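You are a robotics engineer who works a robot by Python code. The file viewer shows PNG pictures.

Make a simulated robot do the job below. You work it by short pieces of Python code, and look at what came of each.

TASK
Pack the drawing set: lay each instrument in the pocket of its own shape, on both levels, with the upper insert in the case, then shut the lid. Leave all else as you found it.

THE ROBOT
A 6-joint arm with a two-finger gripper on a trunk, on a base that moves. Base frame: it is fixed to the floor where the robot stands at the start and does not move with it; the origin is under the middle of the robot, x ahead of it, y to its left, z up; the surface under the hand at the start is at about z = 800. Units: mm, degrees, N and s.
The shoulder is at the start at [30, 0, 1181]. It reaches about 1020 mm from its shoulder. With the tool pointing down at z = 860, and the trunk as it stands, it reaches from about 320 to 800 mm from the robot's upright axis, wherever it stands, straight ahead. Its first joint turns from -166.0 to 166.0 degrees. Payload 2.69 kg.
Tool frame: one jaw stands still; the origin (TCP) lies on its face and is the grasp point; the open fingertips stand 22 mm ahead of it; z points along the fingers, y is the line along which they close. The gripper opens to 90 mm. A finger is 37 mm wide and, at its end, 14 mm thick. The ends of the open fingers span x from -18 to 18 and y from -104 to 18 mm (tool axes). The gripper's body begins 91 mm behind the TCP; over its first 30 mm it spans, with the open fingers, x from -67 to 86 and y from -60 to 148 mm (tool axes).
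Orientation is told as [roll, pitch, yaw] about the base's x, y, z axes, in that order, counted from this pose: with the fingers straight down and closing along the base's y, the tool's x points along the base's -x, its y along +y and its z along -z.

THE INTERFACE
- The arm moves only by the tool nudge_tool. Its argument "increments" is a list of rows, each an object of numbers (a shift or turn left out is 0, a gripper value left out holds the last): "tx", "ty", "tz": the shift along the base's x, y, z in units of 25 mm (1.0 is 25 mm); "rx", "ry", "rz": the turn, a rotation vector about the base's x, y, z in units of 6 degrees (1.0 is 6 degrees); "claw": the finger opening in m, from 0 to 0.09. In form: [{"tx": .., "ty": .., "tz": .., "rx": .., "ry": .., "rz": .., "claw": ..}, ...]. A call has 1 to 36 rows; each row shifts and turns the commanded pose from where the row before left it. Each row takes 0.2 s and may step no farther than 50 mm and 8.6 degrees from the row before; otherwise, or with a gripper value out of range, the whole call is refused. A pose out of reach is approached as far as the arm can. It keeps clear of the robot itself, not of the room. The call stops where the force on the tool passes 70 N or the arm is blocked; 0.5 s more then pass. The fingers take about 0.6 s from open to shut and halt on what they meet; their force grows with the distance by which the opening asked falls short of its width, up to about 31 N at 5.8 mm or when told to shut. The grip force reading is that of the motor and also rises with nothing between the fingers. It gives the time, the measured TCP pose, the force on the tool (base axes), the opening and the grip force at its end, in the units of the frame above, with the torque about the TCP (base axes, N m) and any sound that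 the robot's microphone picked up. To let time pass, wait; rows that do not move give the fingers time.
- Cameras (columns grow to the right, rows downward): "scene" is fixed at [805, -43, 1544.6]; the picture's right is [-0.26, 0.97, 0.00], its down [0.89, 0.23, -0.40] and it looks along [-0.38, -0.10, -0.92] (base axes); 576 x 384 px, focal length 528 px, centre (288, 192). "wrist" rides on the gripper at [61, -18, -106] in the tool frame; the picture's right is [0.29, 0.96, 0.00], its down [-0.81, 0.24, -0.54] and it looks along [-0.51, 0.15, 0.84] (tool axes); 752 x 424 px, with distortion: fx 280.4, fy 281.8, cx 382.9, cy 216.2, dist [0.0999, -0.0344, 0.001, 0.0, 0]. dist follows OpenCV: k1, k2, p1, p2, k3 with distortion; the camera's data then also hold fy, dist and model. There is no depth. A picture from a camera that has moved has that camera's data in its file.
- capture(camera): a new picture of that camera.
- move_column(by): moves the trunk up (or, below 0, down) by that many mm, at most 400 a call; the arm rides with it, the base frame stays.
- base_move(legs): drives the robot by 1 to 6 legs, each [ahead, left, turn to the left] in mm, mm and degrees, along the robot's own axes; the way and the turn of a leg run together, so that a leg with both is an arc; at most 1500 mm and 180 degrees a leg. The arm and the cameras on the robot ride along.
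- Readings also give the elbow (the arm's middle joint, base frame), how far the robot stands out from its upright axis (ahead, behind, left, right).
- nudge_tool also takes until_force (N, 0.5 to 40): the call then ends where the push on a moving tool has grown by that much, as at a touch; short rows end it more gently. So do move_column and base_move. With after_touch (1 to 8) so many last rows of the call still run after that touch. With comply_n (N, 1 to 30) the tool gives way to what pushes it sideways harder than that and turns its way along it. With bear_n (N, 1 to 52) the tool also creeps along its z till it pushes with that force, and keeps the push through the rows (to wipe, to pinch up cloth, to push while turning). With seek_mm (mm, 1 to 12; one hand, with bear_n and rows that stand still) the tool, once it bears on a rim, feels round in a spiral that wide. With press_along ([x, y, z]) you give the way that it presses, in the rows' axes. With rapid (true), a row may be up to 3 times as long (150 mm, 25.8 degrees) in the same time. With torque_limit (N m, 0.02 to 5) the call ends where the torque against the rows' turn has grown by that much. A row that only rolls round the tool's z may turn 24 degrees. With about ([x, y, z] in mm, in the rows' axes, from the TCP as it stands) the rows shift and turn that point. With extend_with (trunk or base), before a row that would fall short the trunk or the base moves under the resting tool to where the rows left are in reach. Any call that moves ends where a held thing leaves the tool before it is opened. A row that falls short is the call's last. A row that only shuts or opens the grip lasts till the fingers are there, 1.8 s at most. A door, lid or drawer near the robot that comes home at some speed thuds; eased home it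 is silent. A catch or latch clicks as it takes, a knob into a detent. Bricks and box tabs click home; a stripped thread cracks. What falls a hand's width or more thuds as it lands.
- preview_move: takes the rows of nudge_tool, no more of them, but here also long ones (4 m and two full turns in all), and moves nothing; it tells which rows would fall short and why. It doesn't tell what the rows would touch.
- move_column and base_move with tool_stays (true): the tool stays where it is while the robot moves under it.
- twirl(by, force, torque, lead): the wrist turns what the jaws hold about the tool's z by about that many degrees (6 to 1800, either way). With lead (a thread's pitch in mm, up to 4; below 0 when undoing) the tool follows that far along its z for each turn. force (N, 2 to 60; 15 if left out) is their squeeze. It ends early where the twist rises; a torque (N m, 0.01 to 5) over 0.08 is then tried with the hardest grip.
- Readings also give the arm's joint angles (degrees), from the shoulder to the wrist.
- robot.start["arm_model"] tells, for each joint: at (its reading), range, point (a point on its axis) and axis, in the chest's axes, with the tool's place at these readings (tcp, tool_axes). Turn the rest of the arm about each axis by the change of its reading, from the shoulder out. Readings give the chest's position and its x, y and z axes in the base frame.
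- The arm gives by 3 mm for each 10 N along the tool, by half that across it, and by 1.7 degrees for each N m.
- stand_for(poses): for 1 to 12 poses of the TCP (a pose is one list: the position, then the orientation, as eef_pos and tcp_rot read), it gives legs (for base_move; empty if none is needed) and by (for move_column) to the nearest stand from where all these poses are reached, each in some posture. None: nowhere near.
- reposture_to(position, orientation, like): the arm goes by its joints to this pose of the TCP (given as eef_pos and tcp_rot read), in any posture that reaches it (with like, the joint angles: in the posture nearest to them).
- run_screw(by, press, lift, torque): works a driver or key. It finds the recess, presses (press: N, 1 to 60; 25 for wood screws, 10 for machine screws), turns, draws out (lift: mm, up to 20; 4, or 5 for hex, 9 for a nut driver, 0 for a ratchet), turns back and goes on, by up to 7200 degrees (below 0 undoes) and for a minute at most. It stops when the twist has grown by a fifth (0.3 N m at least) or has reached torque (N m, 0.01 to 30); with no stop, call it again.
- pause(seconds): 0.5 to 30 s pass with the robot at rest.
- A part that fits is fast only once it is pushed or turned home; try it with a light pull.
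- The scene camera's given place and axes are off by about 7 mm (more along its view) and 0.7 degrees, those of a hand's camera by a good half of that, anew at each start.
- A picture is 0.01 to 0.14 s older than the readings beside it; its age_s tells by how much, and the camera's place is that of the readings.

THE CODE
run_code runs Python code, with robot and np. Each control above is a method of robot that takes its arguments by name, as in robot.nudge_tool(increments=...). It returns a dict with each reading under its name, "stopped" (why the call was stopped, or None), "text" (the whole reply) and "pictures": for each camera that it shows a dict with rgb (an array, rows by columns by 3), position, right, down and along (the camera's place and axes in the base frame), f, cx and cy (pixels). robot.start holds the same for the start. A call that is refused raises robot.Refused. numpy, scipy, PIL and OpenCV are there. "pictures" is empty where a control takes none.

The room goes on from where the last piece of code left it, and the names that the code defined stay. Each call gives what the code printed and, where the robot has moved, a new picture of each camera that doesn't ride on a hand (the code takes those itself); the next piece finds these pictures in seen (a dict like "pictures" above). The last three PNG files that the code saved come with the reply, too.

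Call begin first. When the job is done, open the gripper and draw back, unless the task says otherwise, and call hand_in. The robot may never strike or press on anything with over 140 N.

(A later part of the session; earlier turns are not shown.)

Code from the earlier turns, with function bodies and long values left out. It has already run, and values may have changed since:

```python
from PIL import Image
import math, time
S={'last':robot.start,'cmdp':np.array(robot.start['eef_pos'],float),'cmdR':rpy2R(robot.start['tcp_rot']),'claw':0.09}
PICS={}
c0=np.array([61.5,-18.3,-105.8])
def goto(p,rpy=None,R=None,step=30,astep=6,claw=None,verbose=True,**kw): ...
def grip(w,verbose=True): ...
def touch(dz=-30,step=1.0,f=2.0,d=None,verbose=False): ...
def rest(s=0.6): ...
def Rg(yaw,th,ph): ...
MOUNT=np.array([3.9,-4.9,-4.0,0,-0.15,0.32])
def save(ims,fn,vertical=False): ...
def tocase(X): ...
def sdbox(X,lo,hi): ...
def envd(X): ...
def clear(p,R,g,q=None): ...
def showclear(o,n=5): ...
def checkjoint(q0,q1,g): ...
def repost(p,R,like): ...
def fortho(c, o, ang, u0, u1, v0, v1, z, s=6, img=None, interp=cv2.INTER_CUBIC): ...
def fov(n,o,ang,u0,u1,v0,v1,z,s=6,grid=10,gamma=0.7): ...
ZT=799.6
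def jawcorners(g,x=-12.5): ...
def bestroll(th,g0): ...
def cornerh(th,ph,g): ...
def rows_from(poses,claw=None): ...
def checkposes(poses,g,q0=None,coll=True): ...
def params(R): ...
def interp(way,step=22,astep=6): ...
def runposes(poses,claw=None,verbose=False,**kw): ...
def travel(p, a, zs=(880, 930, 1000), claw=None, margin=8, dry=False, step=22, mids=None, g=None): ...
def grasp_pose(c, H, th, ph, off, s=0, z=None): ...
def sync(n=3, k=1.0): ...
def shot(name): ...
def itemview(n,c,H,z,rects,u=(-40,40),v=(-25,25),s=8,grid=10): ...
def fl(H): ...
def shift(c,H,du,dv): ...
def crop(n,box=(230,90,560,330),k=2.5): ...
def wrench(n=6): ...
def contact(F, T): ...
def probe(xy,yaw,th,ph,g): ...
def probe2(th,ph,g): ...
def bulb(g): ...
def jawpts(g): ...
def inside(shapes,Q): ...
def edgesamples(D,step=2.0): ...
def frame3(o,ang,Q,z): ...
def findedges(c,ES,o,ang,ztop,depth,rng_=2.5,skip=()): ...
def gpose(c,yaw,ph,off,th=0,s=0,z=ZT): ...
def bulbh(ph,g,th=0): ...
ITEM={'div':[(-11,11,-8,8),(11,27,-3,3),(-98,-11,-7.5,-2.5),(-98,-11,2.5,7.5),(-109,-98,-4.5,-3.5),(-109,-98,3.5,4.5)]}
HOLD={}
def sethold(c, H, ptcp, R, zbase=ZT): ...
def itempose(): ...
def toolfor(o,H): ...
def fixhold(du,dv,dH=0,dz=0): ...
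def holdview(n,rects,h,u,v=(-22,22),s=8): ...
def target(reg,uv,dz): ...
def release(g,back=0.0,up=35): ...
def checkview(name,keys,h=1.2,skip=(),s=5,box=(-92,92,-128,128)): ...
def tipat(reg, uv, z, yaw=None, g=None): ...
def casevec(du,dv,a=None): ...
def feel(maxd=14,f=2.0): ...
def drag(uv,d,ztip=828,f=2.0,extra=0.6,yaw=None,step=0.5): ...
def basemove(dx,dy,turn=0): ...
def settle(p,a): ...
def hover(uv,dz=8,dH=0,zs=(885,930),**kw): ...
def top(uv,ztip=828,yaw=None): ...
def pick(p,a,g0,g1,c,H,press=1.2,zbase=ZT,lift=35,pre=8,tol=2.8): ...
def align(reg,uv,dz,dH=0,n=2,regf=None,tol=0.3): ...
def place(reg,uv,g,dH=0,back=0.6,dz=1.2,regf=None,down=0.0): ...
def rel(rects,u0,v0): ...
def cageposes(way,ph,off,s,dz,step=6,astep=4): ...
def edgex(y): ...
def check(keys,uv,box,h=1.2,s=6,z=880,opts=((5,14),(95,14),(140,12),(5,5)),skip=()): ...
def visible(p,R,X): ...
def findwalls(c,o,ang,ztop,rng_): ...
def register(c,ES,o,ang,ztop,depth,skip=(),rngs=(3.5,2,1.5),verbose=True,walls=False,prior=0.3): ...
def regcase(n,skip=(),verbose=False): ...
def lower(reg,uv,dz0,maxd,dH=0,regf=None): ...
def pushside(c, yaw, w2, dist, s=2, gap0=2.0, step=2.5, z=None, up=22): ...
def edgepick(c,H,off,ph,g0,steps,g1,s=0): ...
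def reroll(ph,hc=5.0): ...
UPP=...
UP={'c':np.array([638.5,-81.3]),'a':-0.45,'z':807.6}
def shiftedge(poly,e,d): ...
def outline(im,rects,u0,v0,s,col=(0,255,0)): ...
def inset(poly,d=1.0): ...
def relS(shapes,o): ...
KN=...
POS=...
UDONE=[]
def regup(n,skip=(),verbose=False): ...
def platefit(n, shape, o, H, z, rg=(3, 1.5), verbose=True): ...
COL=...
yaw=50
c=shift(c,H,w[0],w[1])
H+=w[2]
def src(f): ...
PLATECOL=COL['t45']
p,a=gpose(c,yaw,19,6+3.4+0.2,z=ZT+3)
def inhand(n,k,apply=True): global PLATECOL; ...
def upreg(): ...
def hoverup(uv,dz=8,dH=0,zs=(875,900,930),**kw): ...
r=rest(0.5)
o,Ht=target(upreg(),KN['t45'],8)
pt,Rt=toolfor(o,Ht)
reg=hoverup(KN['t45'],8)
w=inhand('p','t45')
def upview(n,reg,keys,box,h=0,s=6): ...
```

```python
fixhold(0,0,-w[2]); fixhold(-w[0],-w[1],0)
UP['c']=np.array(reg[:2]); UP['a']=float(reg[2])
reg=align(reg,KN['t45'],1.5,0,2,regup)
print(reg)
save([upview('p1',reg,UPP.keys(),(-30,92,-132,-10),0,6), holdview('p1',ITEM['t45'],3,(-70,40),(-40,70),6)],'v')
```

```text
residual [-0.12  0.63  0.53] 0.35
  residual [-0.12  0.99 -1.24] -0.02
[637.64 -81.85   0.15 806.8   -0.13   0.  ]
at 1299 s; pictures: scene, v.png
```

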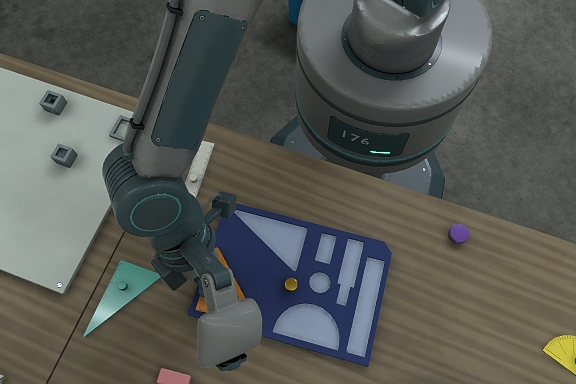

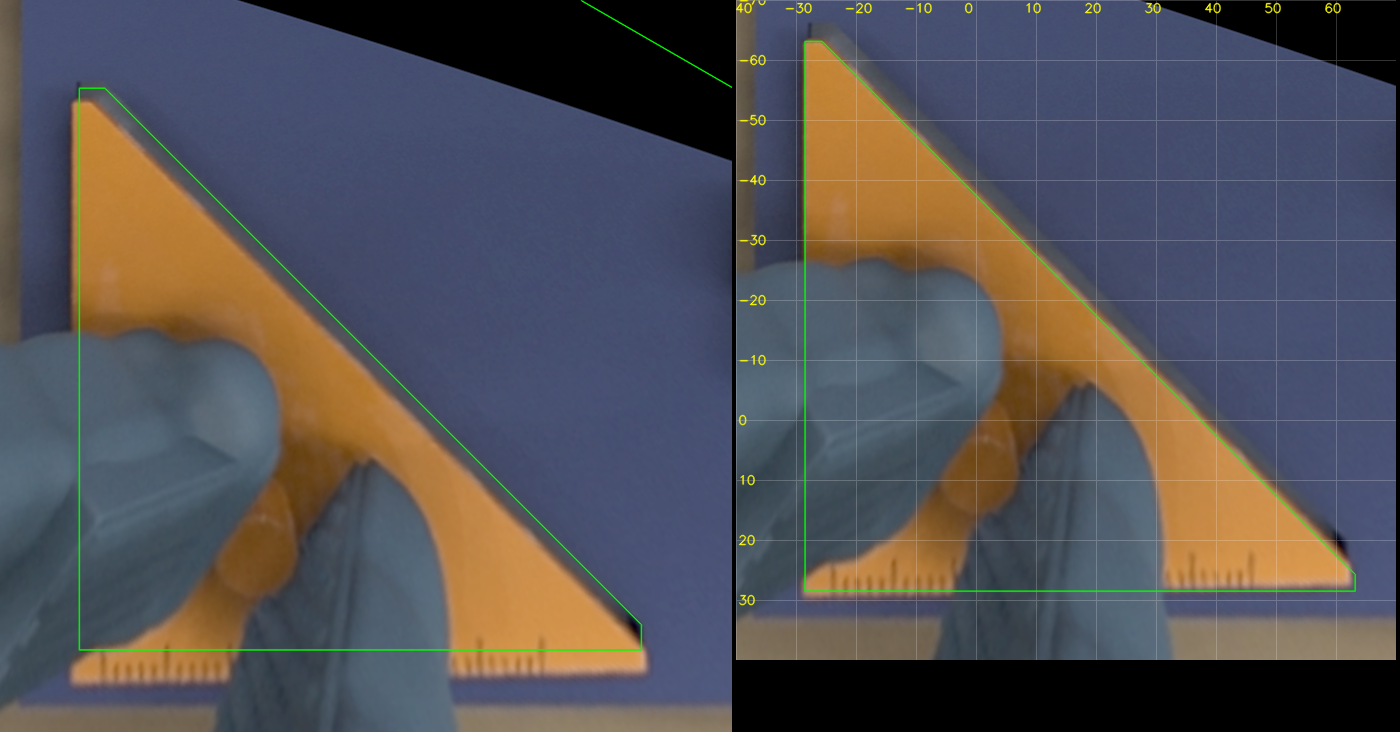

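```python
reg=lower(reg,KN['t45'],1.0,8,0,regup)
print(S['last']['finger_gap'],S['last']['eef_pos'])
save([upview('p1',reg,UPP.keys(),(-30,92,-132,-10),0,6), holdview('p1',ITEM['t45'],3,(-70,40),(-40,70),6)],'v')
```

```text
residual [ 0.88 -0.43 -0.4 ] 0.03
reg [638.84 -81.84   0.29 805.9 ] n 143 nu 85 wall u/v 0 0 mad 0.1
underside -2.3 F [-0.64, -0.16, 1.38] off u,v -1.43 -0.13 dH -0.14
9.6 [688.8, -168.2, 827.5]
at 1303 s; pictures: scene, v.png
```

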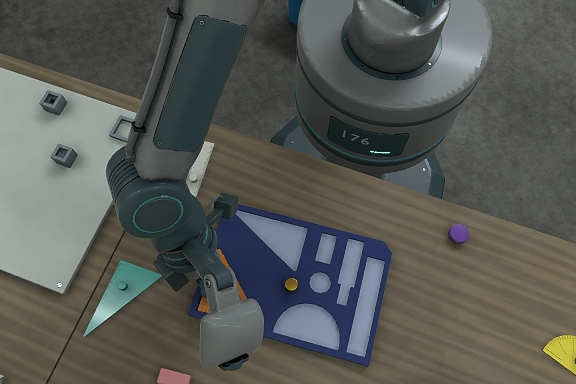

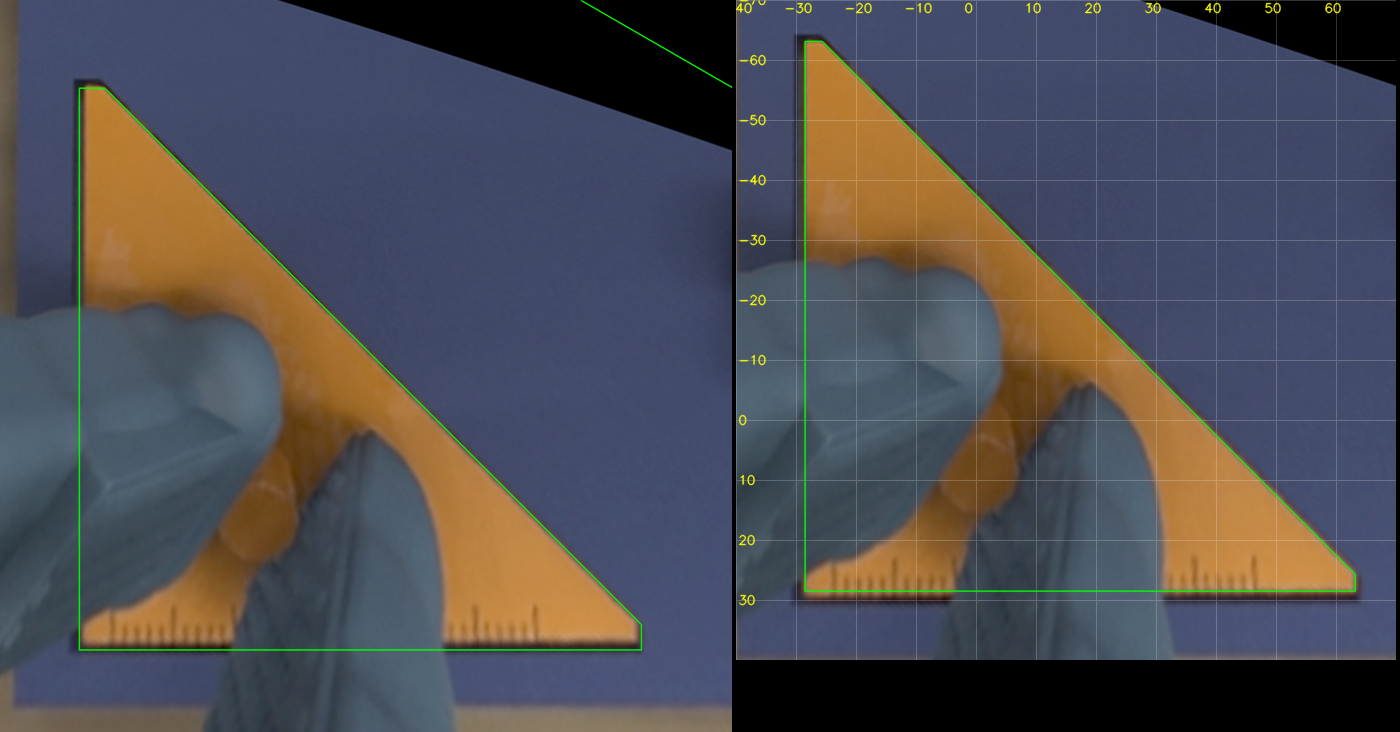

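```python
goto(S['cp']+[0,0,0.6],verbose=False)
release(13,0.5,up=40); UDONE.append('t45')
grip(40,False); sync(k=0.6); shot('q'); reg=regup('q',verbose=True)
save([upview('q',reg,UPP.keys(),(-92,92,-132,60),0,5)],'v')
```

```text
reg [636.42 -82.2    0.97 808.1 ] n 128 nu 80 wall u/v 0 0 mad 0.05
at 1308 s; pictures: scene, v.png
```

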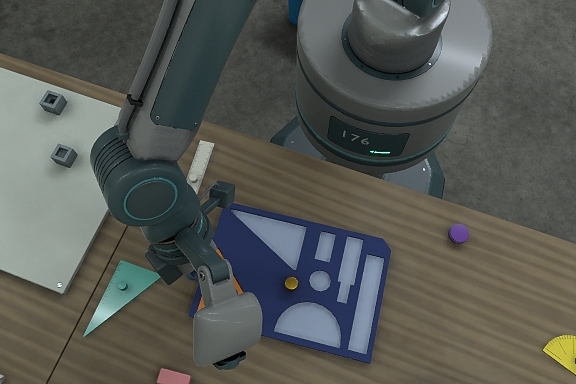

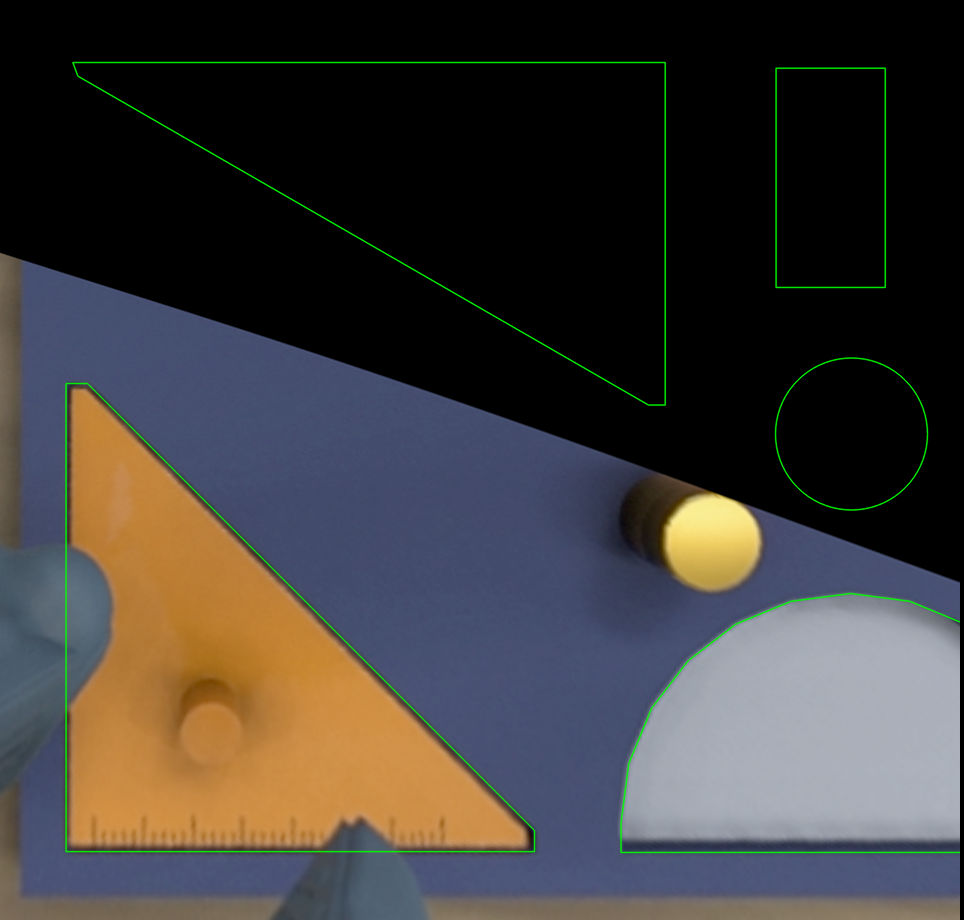

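```python
UP['c']=np.array(reg[:2]); UP['a']=float(reg[2])
def plateapproach(k,yaw,c,H,g=0.04):
    global PLATECOL
    PLATECOL=COL[k]
    p,a=gpose(c,yaw,19,9.6,z=ZT+3); print(showclear(clear(p,Rg(*a),13),5))
    travel(p+[0,0,25],a,zs=(875,900,930),claw=g); settle(p+[0,0,25],a); shot('a')
    w=platefit('a',ITEM[k],c,H,ZT+3,rg=(5,3,1.5)); c=shift(c,H,w[0],w[1]); H=H+w[2]
    P_=np.vstack([x if isinstance(x,np.ndarray) else np.array([[x[0],x[2]],[x[1],x[3]]]) for x in ITEM[k]]); lo=P_.min(0)-8; hi=P_.max(0)+8
    im1=itemview('a',c,H,ZT+3,ITEM[k],(int(lo[0]),int(hi[0])),(int(lo[1]),int(hi[1])),6)
    im2=itemview('a',c,H,ZT+13,[(0,0,6)],(-20,20),(-20,20),12)
    save([im1,im2],'v'); print(c,H); return c,H
k='half'; yaw=-20
c,H=plateapproach(k,yaw,*POS[k])
```

```text
[(('jaw', 'table'), 1.8), (('fix', 'table'), 3.0), (('fix', 'cnear'), 42.8), (('fix', 'cfloor'), 43.5), (('fix', 'cleft'), 56.0)]
plate fit [ 1.41 -0.54 -0.46] grow 0.42 n 72 sv [8.1 2.7 1.6] mad 0.09
[648.85 319.14] -24.7627959582205
at 1315 s; pictures: scene, v.png
```

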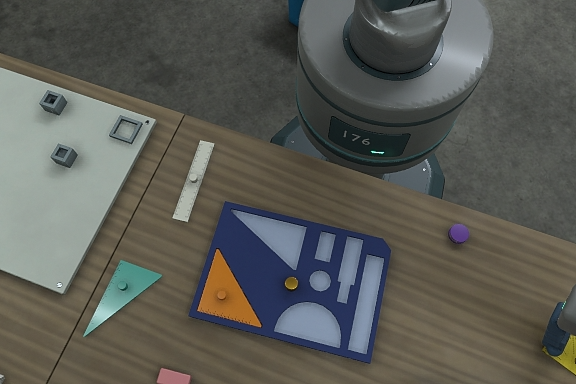

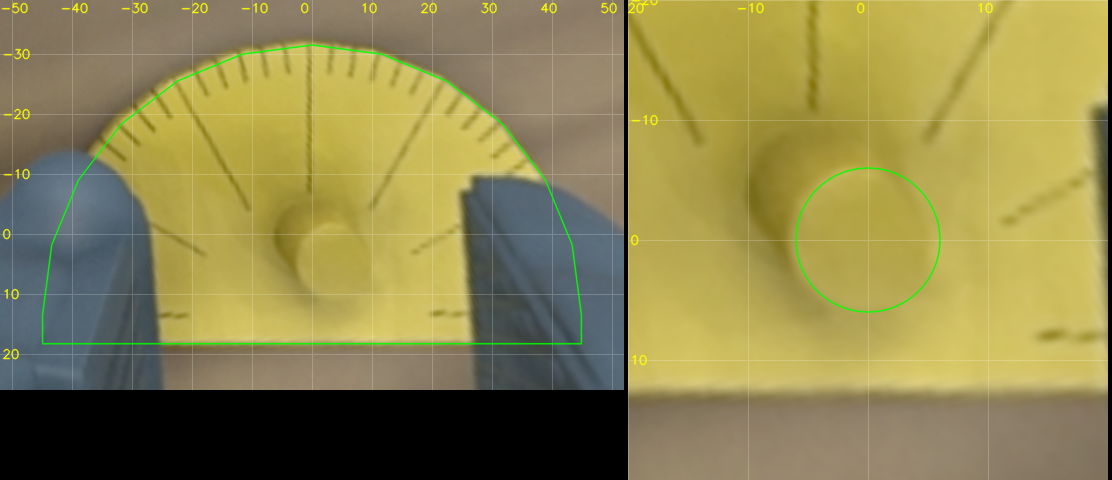

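```python
c=shift(c,H,0,-0.4)
p,a=gpose(c,yaw,19,9.6,z=ZT+3)
pick(p,a,13,6.5,c,H,press=2.5,lift=25)
inhand('h3',k,False); inhand('h2',k,False)
save([holdview('h3',ITEM[k],3,(-40,26),(-53,53),7)],'v')
```

```text
touch z 823.0 avg 823.08 planned 823.4 gap 10.2 gf 16.1 F [-0.27, 0.33, 5.12]
lifted: gap 9.6 gf 15.4 None
plate fit [-1.32  0.47  1.08] grow -0.09 n 69 sv [6.9 4.7 0.4] mad 0.14
plate fit [-0.95  1.05  0.62] grow 0.01 n 48 sv [6.2 3.2 0.3] mad 0.17
at 1326 s; pictures: scene, v.png
```

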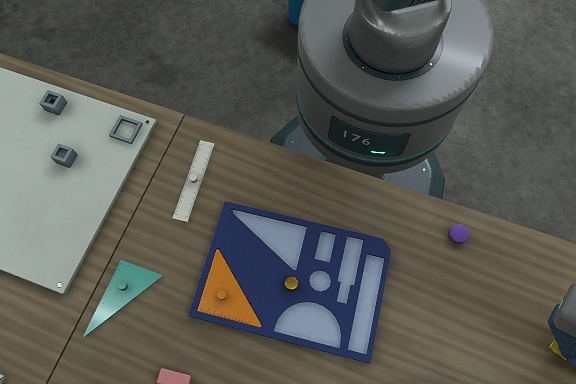

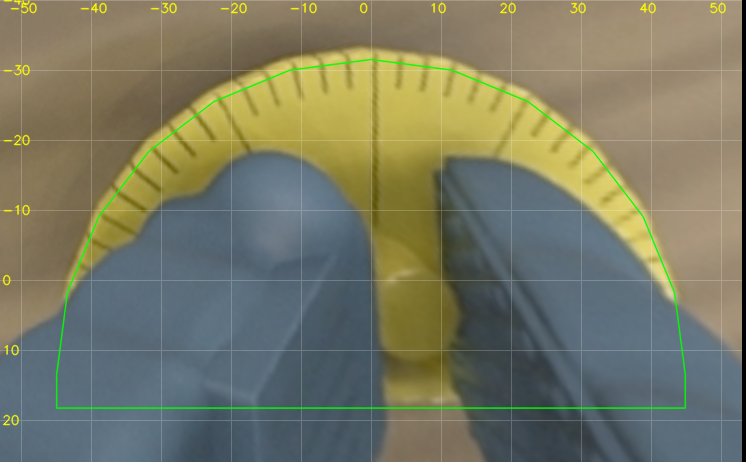

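```python
fixhold(-1.05,0.55,0.8)
reg=hoverup(KN[k],8)
reg=align(reg,KN[k],1.5,0,2,regup); print(reg)
save([upview('p1',reg,UPP.keys(),(0,92,-30,110),0,6), holdview('p1',ITEM[k],3,(-40,26),(-53,53),6)],'v')
```

```text
[695.8 -41.2 839.3] [ 4.9  0.  19. ] [(('jaw', 'insert'), 7.9), (('fix', 'insert'), 9.5), (('jaw', 'table'), 17.3), (('fix', 'table'), 18.9)]
gap 9.6
reg [637.27 -82.2    0.61 808.75] n 187 nu 19 wall u/v 0 0 mad 0.04
  residual [0.47 0.31 0.29] 0.22
  residual [-0.26 -0.52 -0.32] 0.19
[637.77 -82.84   1.02 808.72  -0.09   0.  ]
at 1335 s; pictures: scene, v.png
```

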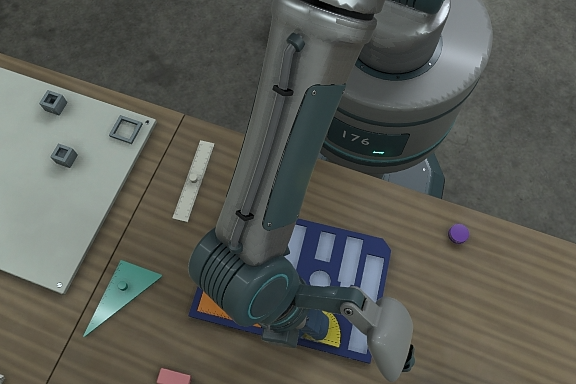

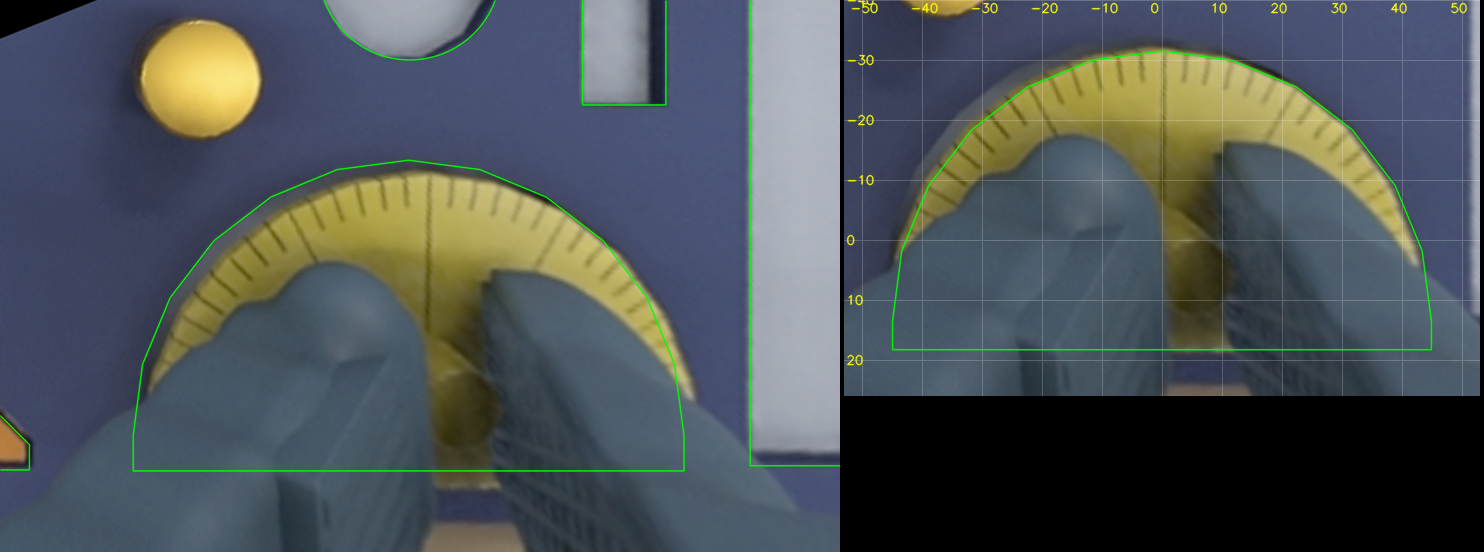

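```python
fixhold(0,-0.35,-0.3)
reg=lower(reg,KN[k],1.0,8,0,regup)
print(S['last']['finger_gap'],S['last']['eef_pos'])
save([upview('p1',reg,UPP.keys(),(0,92,-30,110),0,6), holdview('p1',ITEM[k],3,(-40,26),(-53,53),6)],'v')
```

```text
residual [-0.21  0.49 -0.61] 0.05
reg [637.25 -82.23   1.04 809.19] n 181 nu 17 wall u/v 0 0 mad 0.05
underside -3.3 F [0.17, 0.63, 1.17] off u,v 0.52 -0.63 dH -0.02
9.6 [696.9, -41.9, 829.4]
at 1339 s; pictures: scene, v.png
```

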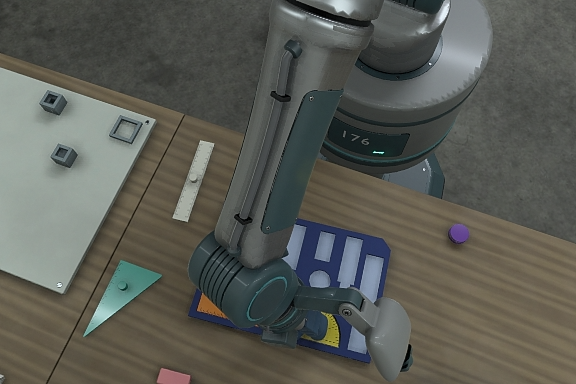

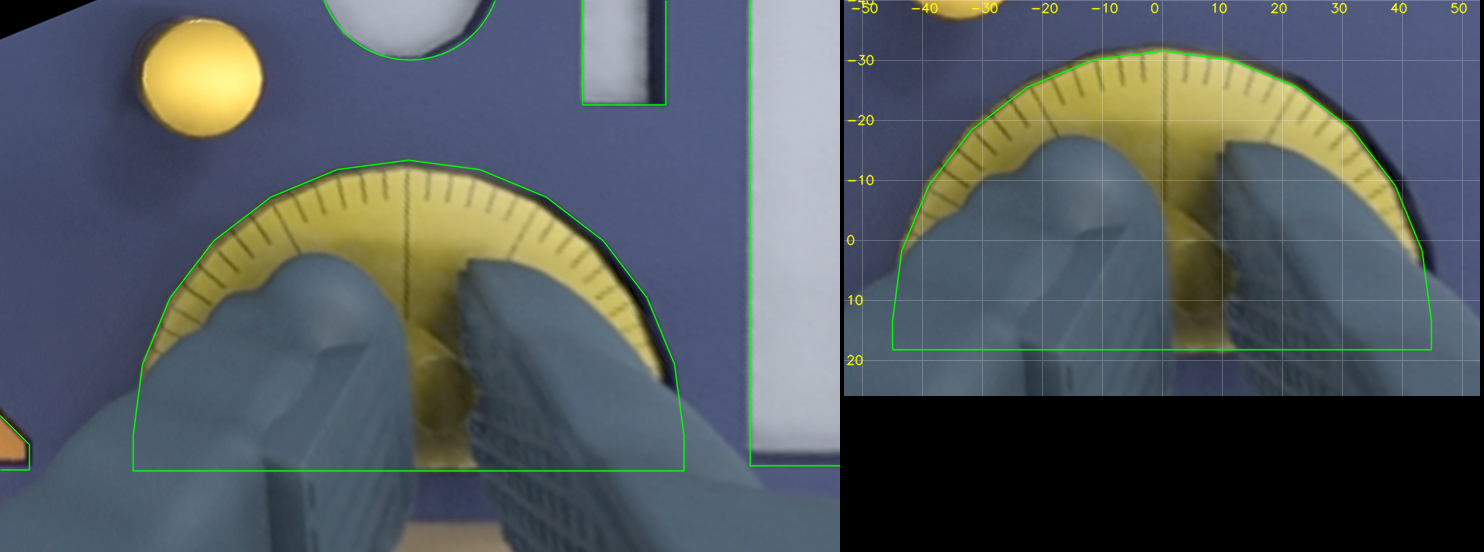

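```python
goto(S['cp']+[-0.4,0.5,0.3],verbose=False)
r=touch(-3,step=0.5,f=2.0); r=rest(0.5); print(r['eef_pos'],r['mean force'])
shot('p1'); reg=regup('p1',verbose=True); im1=upview('p1',reg,UPP.keys(),(0,92,-30,110),0,5)
goto(S['cp']+[0,0,1.2],verbose=False)
release(13,0.5,up=40); UDONE.append(k)
grip(70,False); sync(k=0.6); shot('q'); reg=regup('q',verbose=True)
save([im1,upview('q',reg,UPP.keys(),(-10,92,-40,130),0,5)],'v')
```

```text
[696.6, -40.4, 829.1] [-0.21, -0.17, 0.83]
reg [637.47 -83.45   1.02 809.1 ] n 177 nu 15 wall u/v 0 0 mad 0.04
reg [637.02 -81.59   0.72 808.89] n 163 nu 7 wall u/v 0 0 mad 0.05
at 1348 s; pictures: scene, v.png
```

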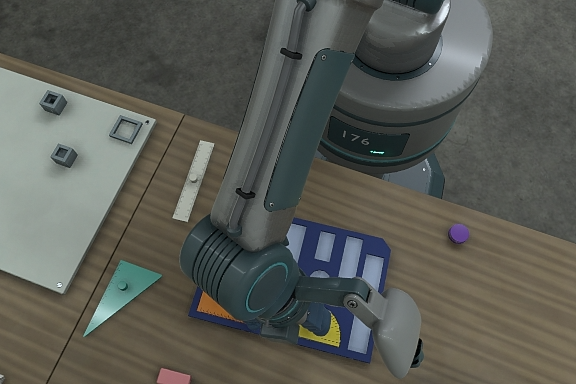

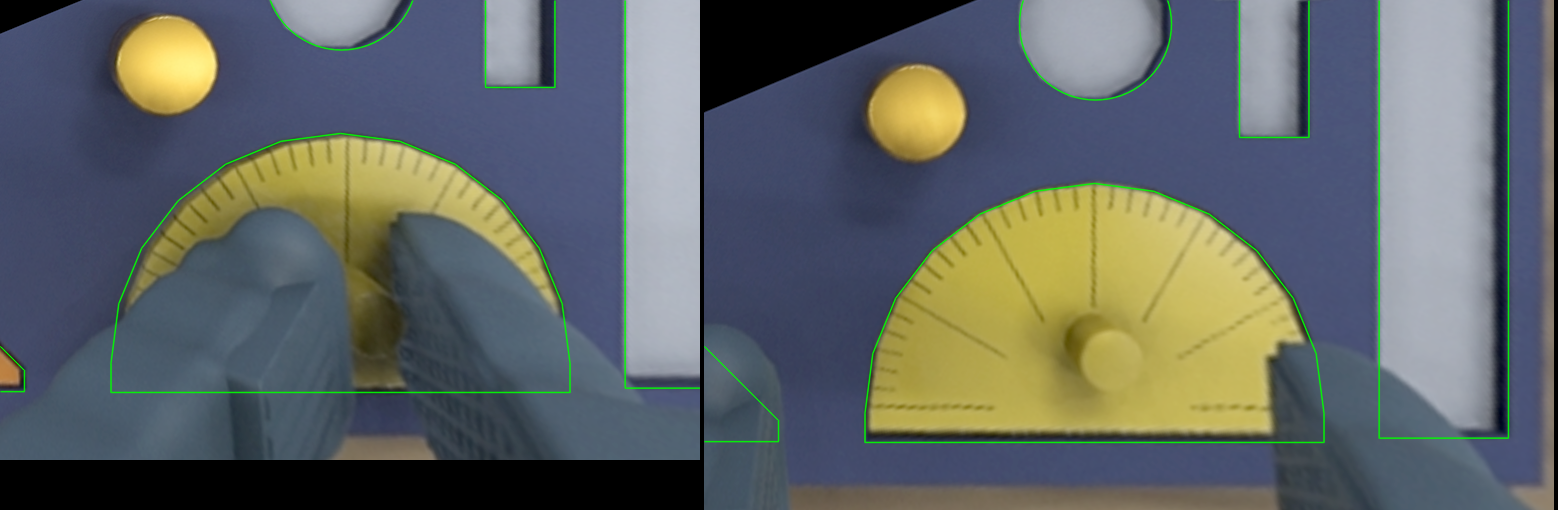

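```python
UP['c']=np.array([637.1,-82.2]); UP['a']=0.9
k='t30'
for yaw in (30,50,70,90,110):
    p,a=gpose(POS[k][0],yaw,19,9.6,z=ZT+3); print(yaw,showclear(clear(p,Rg(*a),40),4))
yaw=50
c,H=plateapproach(k,yaw,*POS[k])
```

```text
30 [(('jaw', 'table'), -10.6), (('jaw', 'rightstuff'), -7.6), (('fix', 'table'), 3.0), (('body', 'rightstuff'), 23.5)]
50 [(('jaw', 'table'), -10.6), (('fix', 'table'), 3.0), (('jaw', 'rightstuff'), 8.9), (('body', 'rightstuff'), 25.9)]
70 [(('jaw', 'table'), -10.6), (('fix', 'table'), 3.0), (('jaw', 'rightstuff'), 30.3), (('body', 'rightstuff'), 37.6)]
90 [(('jaw', 'table'), -10.6), (('fix', 'table'), 3.0), (('fix', 'rightstuff'), 43.9), (('jaw', 'rightstuff'), 46.9)]
110 [(('jaw', 'table'), -10.6), (('fix', 'table'), 3.0), (('fix', 'rightstuff'), 39.2), (('body', 'rcard'), 52.5)]
[(('jaw', 'table'), 1.8), (('fix', 'table'), 3.0), (('jaw', 'rightstuff'), 9.9), (('body', 'rightstuff'), 25.9), (('fix', 'rightstuff'), 43.2)]
plate fit [ 0.61 -0.81 -0.4 ] grow -0.16 n 79 sv [7.1 5.3 2.5] mad 0.1
[ 711.57 -310.54] 85.10297526271768
at 1352 s; pictures: scene, v.png
```

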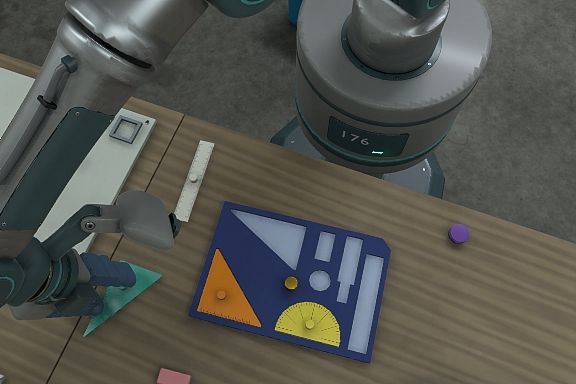

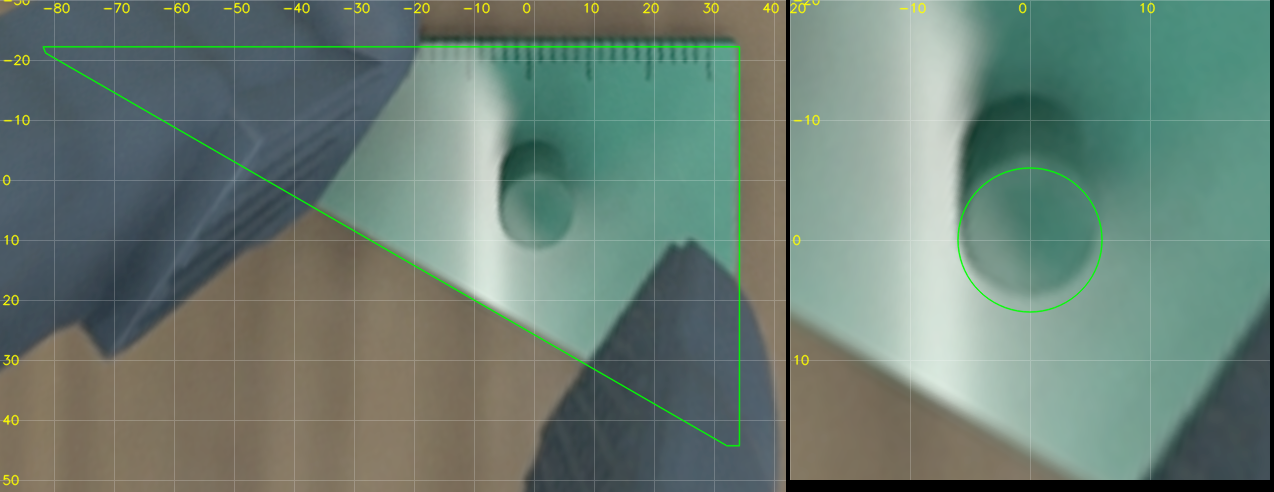

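```python
c=shift(c,H,-0.85,0)
p,a=gpose(c,yaw,19,9.6,z=ZT+3)
goto(S['cp'],claw=0.013,verbose=False); grip(13,False)
pick(p,a,13,6.5,c,H,press=2.5,lift=25)
inhand('h3',k,False); inhand('h2',k,False)
save([holdview('h3',ITEM[k],3,(-32,52),(-90,42),8)],'v')
```

```text
touch z 823.0 avg 823.4 planned 823.4 gap 9.6 gf 17.3 F [0.1, 0.47, 5.45]
lifted: gap 9.6 gf 16.5 None
plate fit [2.7  0.21 0.32] grow 0.07 n 47 sv [6.7 2.  1.8] mad 0.06
plate fit [2.38 0.31 0.39] grow 0.03 n 62 sv [6.8 4.3 2.8] mad 0.06
at 1364 s; pictures: scene, v.png
```

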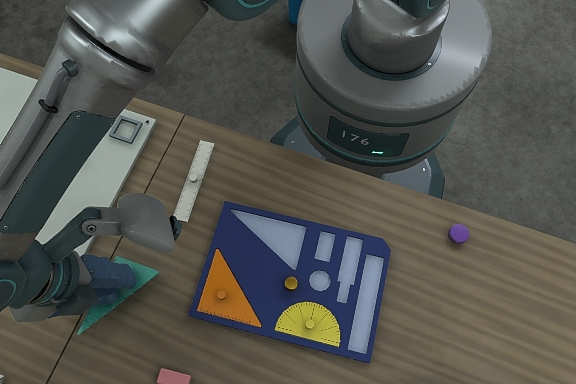

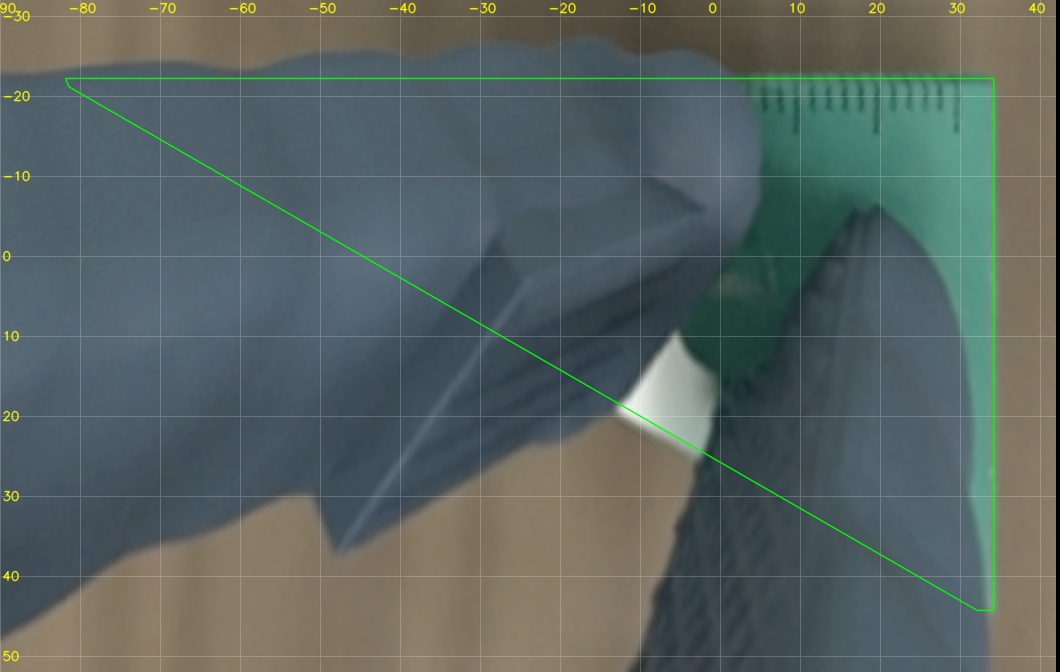

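```python
fixhold(0.7,0.2,0.3)
reg=hoverup(KN[k],8)
reg=align(reg,KN[k],1.5,0,2,regup); print(reg)
save([upview('p1',reg,UPP.keys(),(-92,10,-130,30),0,5), holdview('p1',ITEM[k],3,(-32,52),(-90,42),5)],'v')
```

```text
[ 582.  -115.5  839.6] [-34.5  -0.   19. ] [(('jaw', 'insert'), 8.2), (('fix', 'insert'), 9.8), (('jaw', 'table'), 17.6), (('fix', 'table'), 19.2)]
gap 9.6
reg [636.67 -83.29   0.74 809.59] n 314 nu 60 wall u/v 0 0 mad 0.09
  residual [-0.1  -0.17 -0.51] 0.42
  residual [ 0.23 -0.29  0.57] -0.04
[636.58 -83.37   1.13 809.65  -0.17   0.  ]
at 1371 s; pictures: scene, v.png
```

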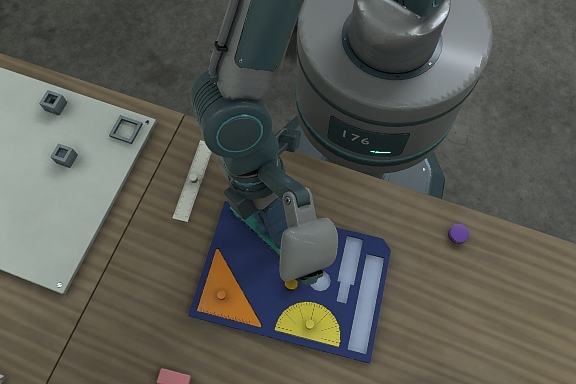

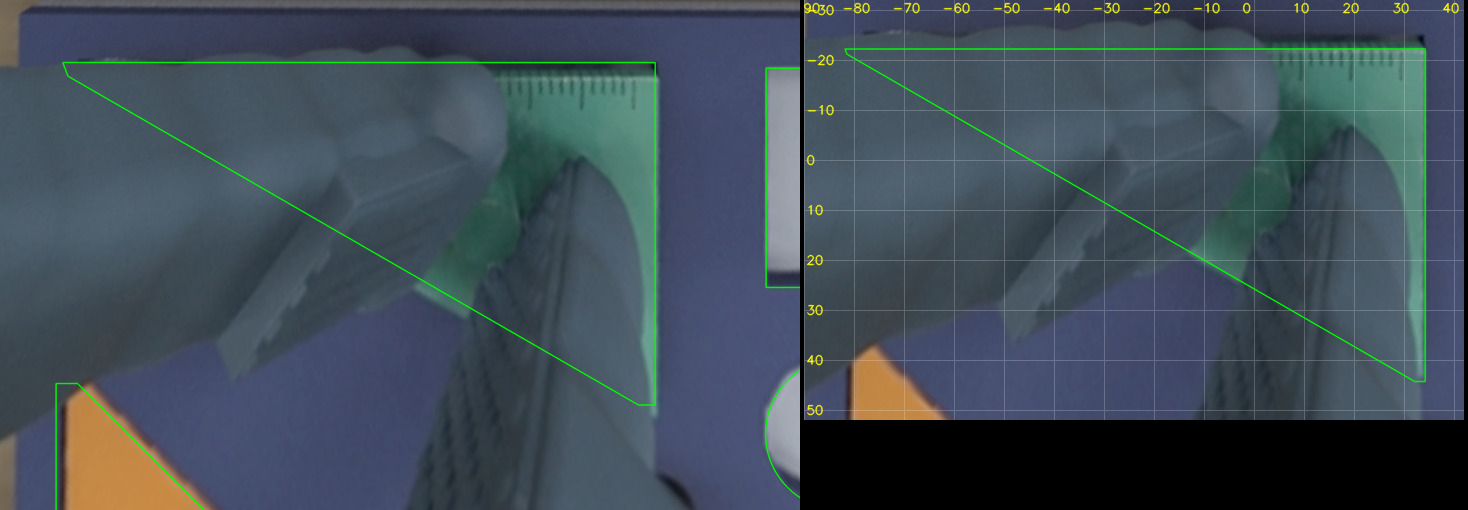

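```python
reg=lower(reg,KN[k],1.0,8,0,regup)
print(S['last']['finger_gap'],S['last']['eef_pos'])
save([upview('p1',reg,UPP.keys(),(-92,10,-130,30),0,5), holdview('p1',ITEM[k],3,(-32,52),(-90,42),5)],'v')
```

```text
residual [-0.64  0.3  -0.75] -0.04
reg [636.37 -82.9    1.09 809.34] n 313 nu 53 wall u/v 0 0 mad 0.09
underside -4.1 F [0.48, 0.06, 0.8] off u,v 0.23 -0.51 dH 0.03
9.2 [582.7, -116.3, 829.0]
at 1376 s; pictures: scene, v.png
```

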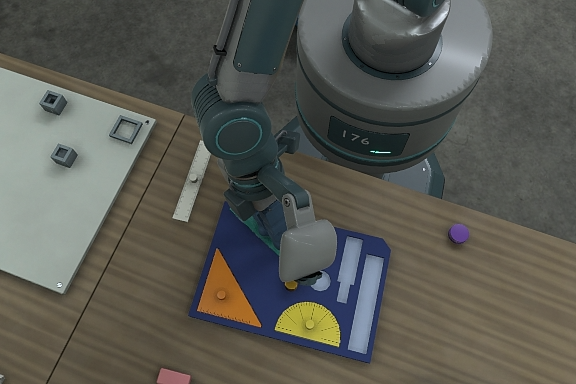

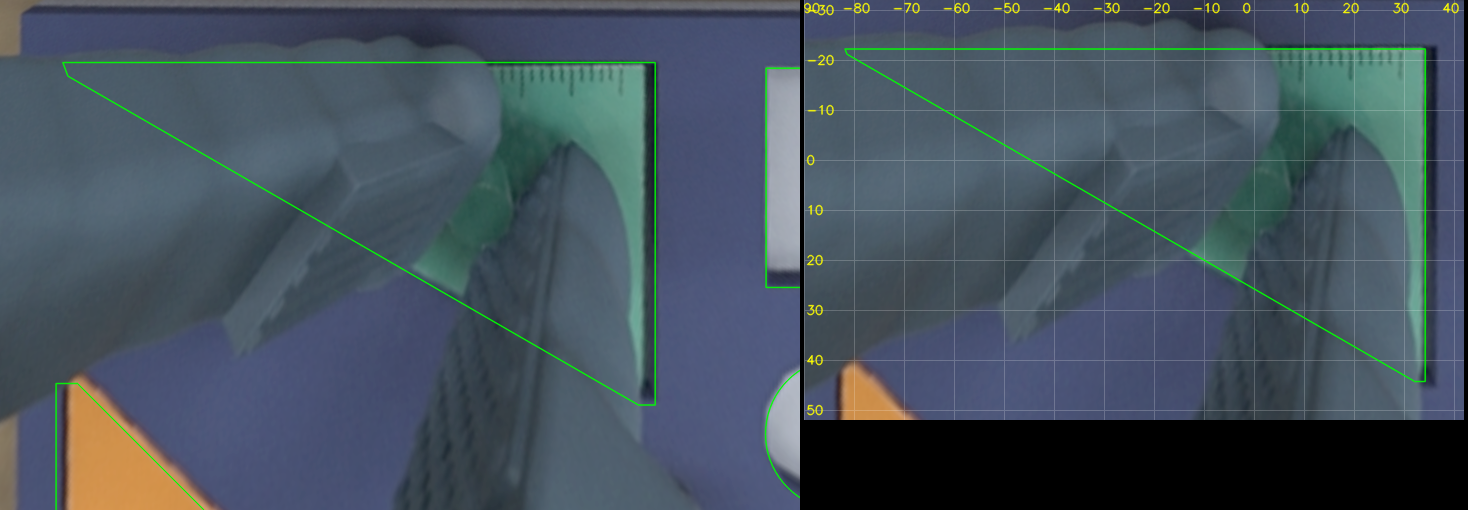

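```python
goto(S['cp']+[0,0.5,0.8],verbose=False)
release(13,0.5,up=55); UDONE.append(k)
grip(85,False); sync(k=0.6); shot('q'); reg=regup('q',verbose=True)
save([upview('q',reg,UPP.keys(),(-92,92,-132,132),0,5)],'v')
```

```text
reg [636.6  -82.47   0.88 808.58] n 321 nu 56 wall u/v 0 0 mad 0.08
at 1382 s; pictures: scene, v.png
```

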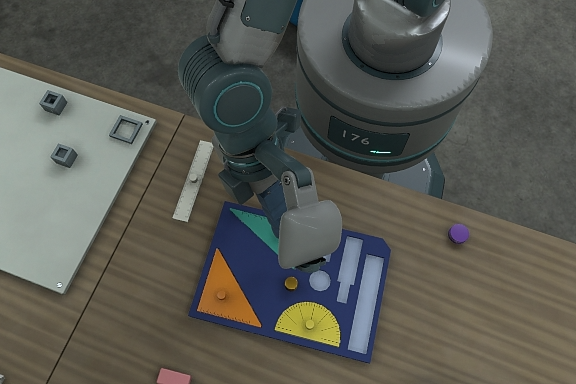

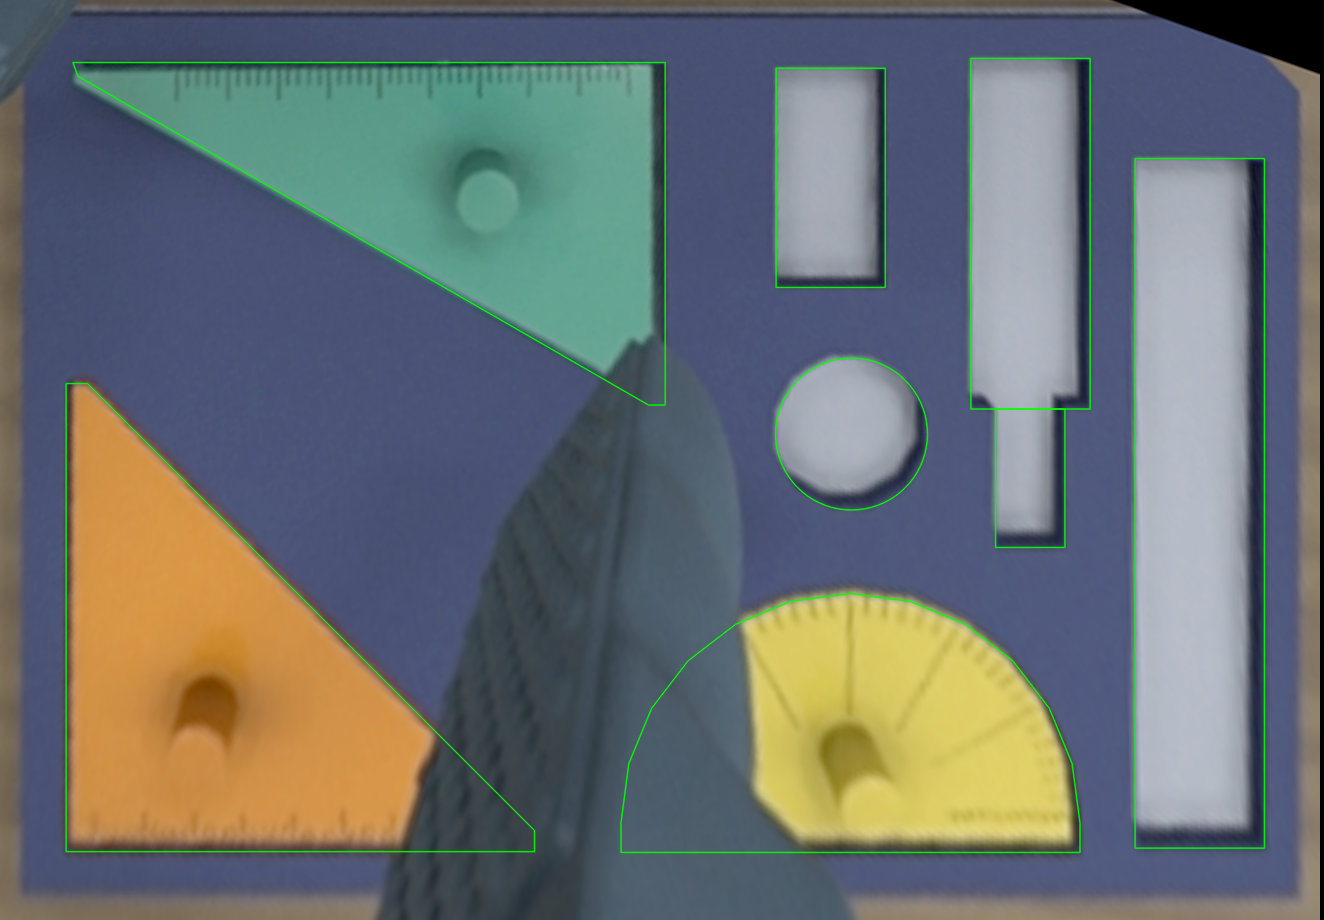

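```python
im=fov('q',reg[:2],reg[2],-90,0,-130,10,reg[3],9,grid=None)
save([im],'v')
```

```text
at 1382 s; pictures: v.png
```

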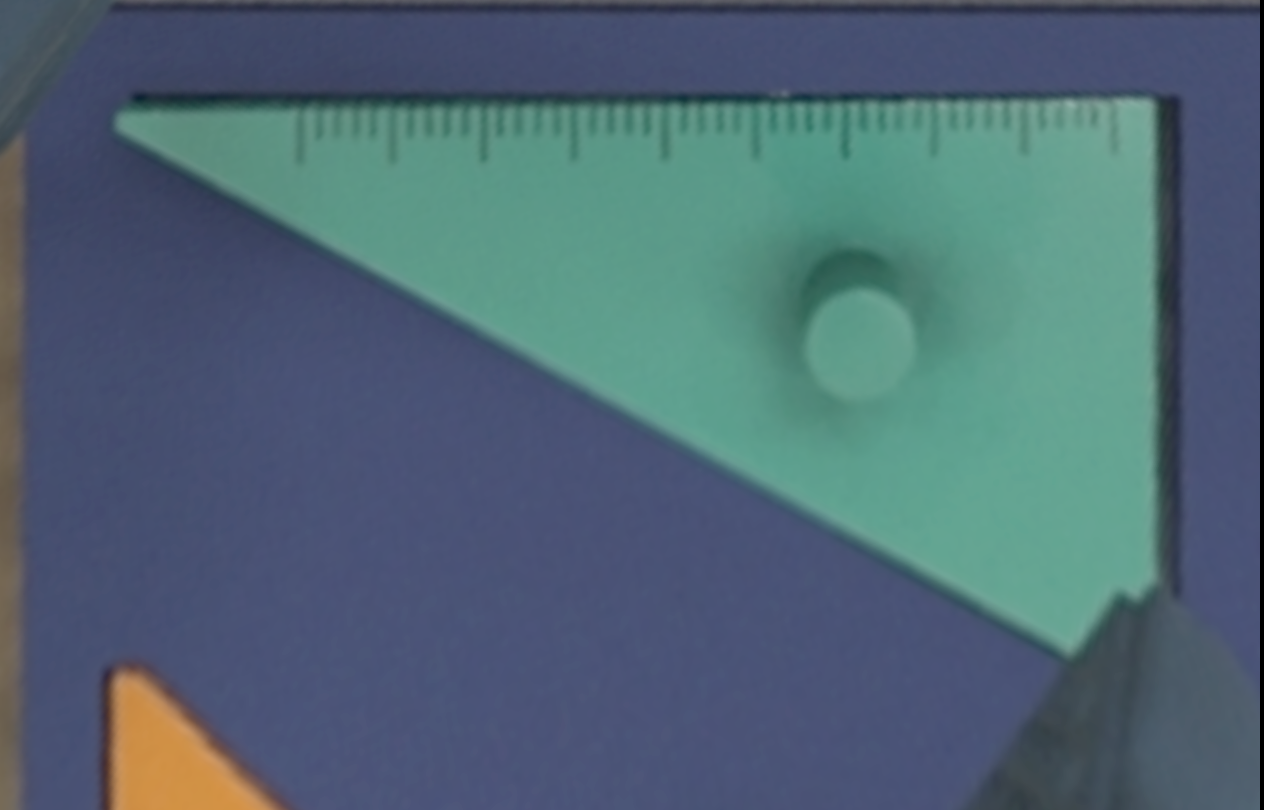

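```python
UP['c']=np.array([636.6,-82.6]); UP['a']=0.95
def upvec(du,dv): f,l=fl(UP['a']); return du*f+dv*l
def dragup(uv,d,ztip=826,f=2.0,extra=0.3,yaw=None,step=0.5):
    p,a=tipat(upreg(),uv,ztip,yaw); print(showclear(clear(p-[0,0,9],Rg(*a),4),3)); travel(p,a,claw=0.004,zs=(865,880)); sync(k=0.7); goto(p,R=Rg(*a),verbose=False)
    z0=feel(16,f); goto(S['cp']-[0,0,extra],verbose=False)
    if np.linalg.norm(d)>0: goto(S['cp']+upvec(*d),step=step,verbose=False)
    F=rest()['mean force']; goto(S['cp']+[0,0,1.5],verbose=False); z1=feel(10,f)
    print('top before',z0[:2],'F after drag',F,'top after',z1[:2])
    goto(S['cp']+[0,0,10],step=4,verbose=False)
def lookup(uv,yaw=0,pt=0,ph=0,z=890,g=85,name='q'):
    R=Rg(yaw,pt,ph); X=frame3(UP['c'],UP['a'],np.array(uv,float),0); off=R@(c0+MOUNT[:3]); p=np.array([X[0]-off[0],X[1]-off[1],z])
    print(showclear(clear(p,R,g),3)); travel(p,[yaw,pt,ph],claw=g/1000); sync(k=0.7); shot(name); return regup(name,verbose=True)
grip(4,False)
dragup((-56.3,-35.5),(-0.2,2.2))
goto(S['cp']+[0,0,20],verbose=False)
p,a=gpose(frame3(UP['c'],UP['a'],KN['t30'],0)[:2],-34,19,9.6,z=ZT+7); travel(p+[0,0,55],a,claw=0.085); sync(k=0.6); shot('q'); reg=regup('q',verbose=True)
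save([fov('q',reg[:2],reg[2],-90,0,-130,10,reg[3],9,grid=None)],'v')
```

```text
[(('fix', 'insert'), 8.0), (('fix', 'table'), 17.4), (('jaw', 'insert'), 18.5)]
top before (818.5, [0.07, -0.09, 0.46]) F after drag [0.05, -0.22, -0.11] top after (816.6, [0.05, 0.13, 0.47])
reg [636.11 -81.85   0.99 808.73] n 316 nu 56 wall u/v 0 0 mad 0.08
at 1401 s; pictures: scene, v.png
```

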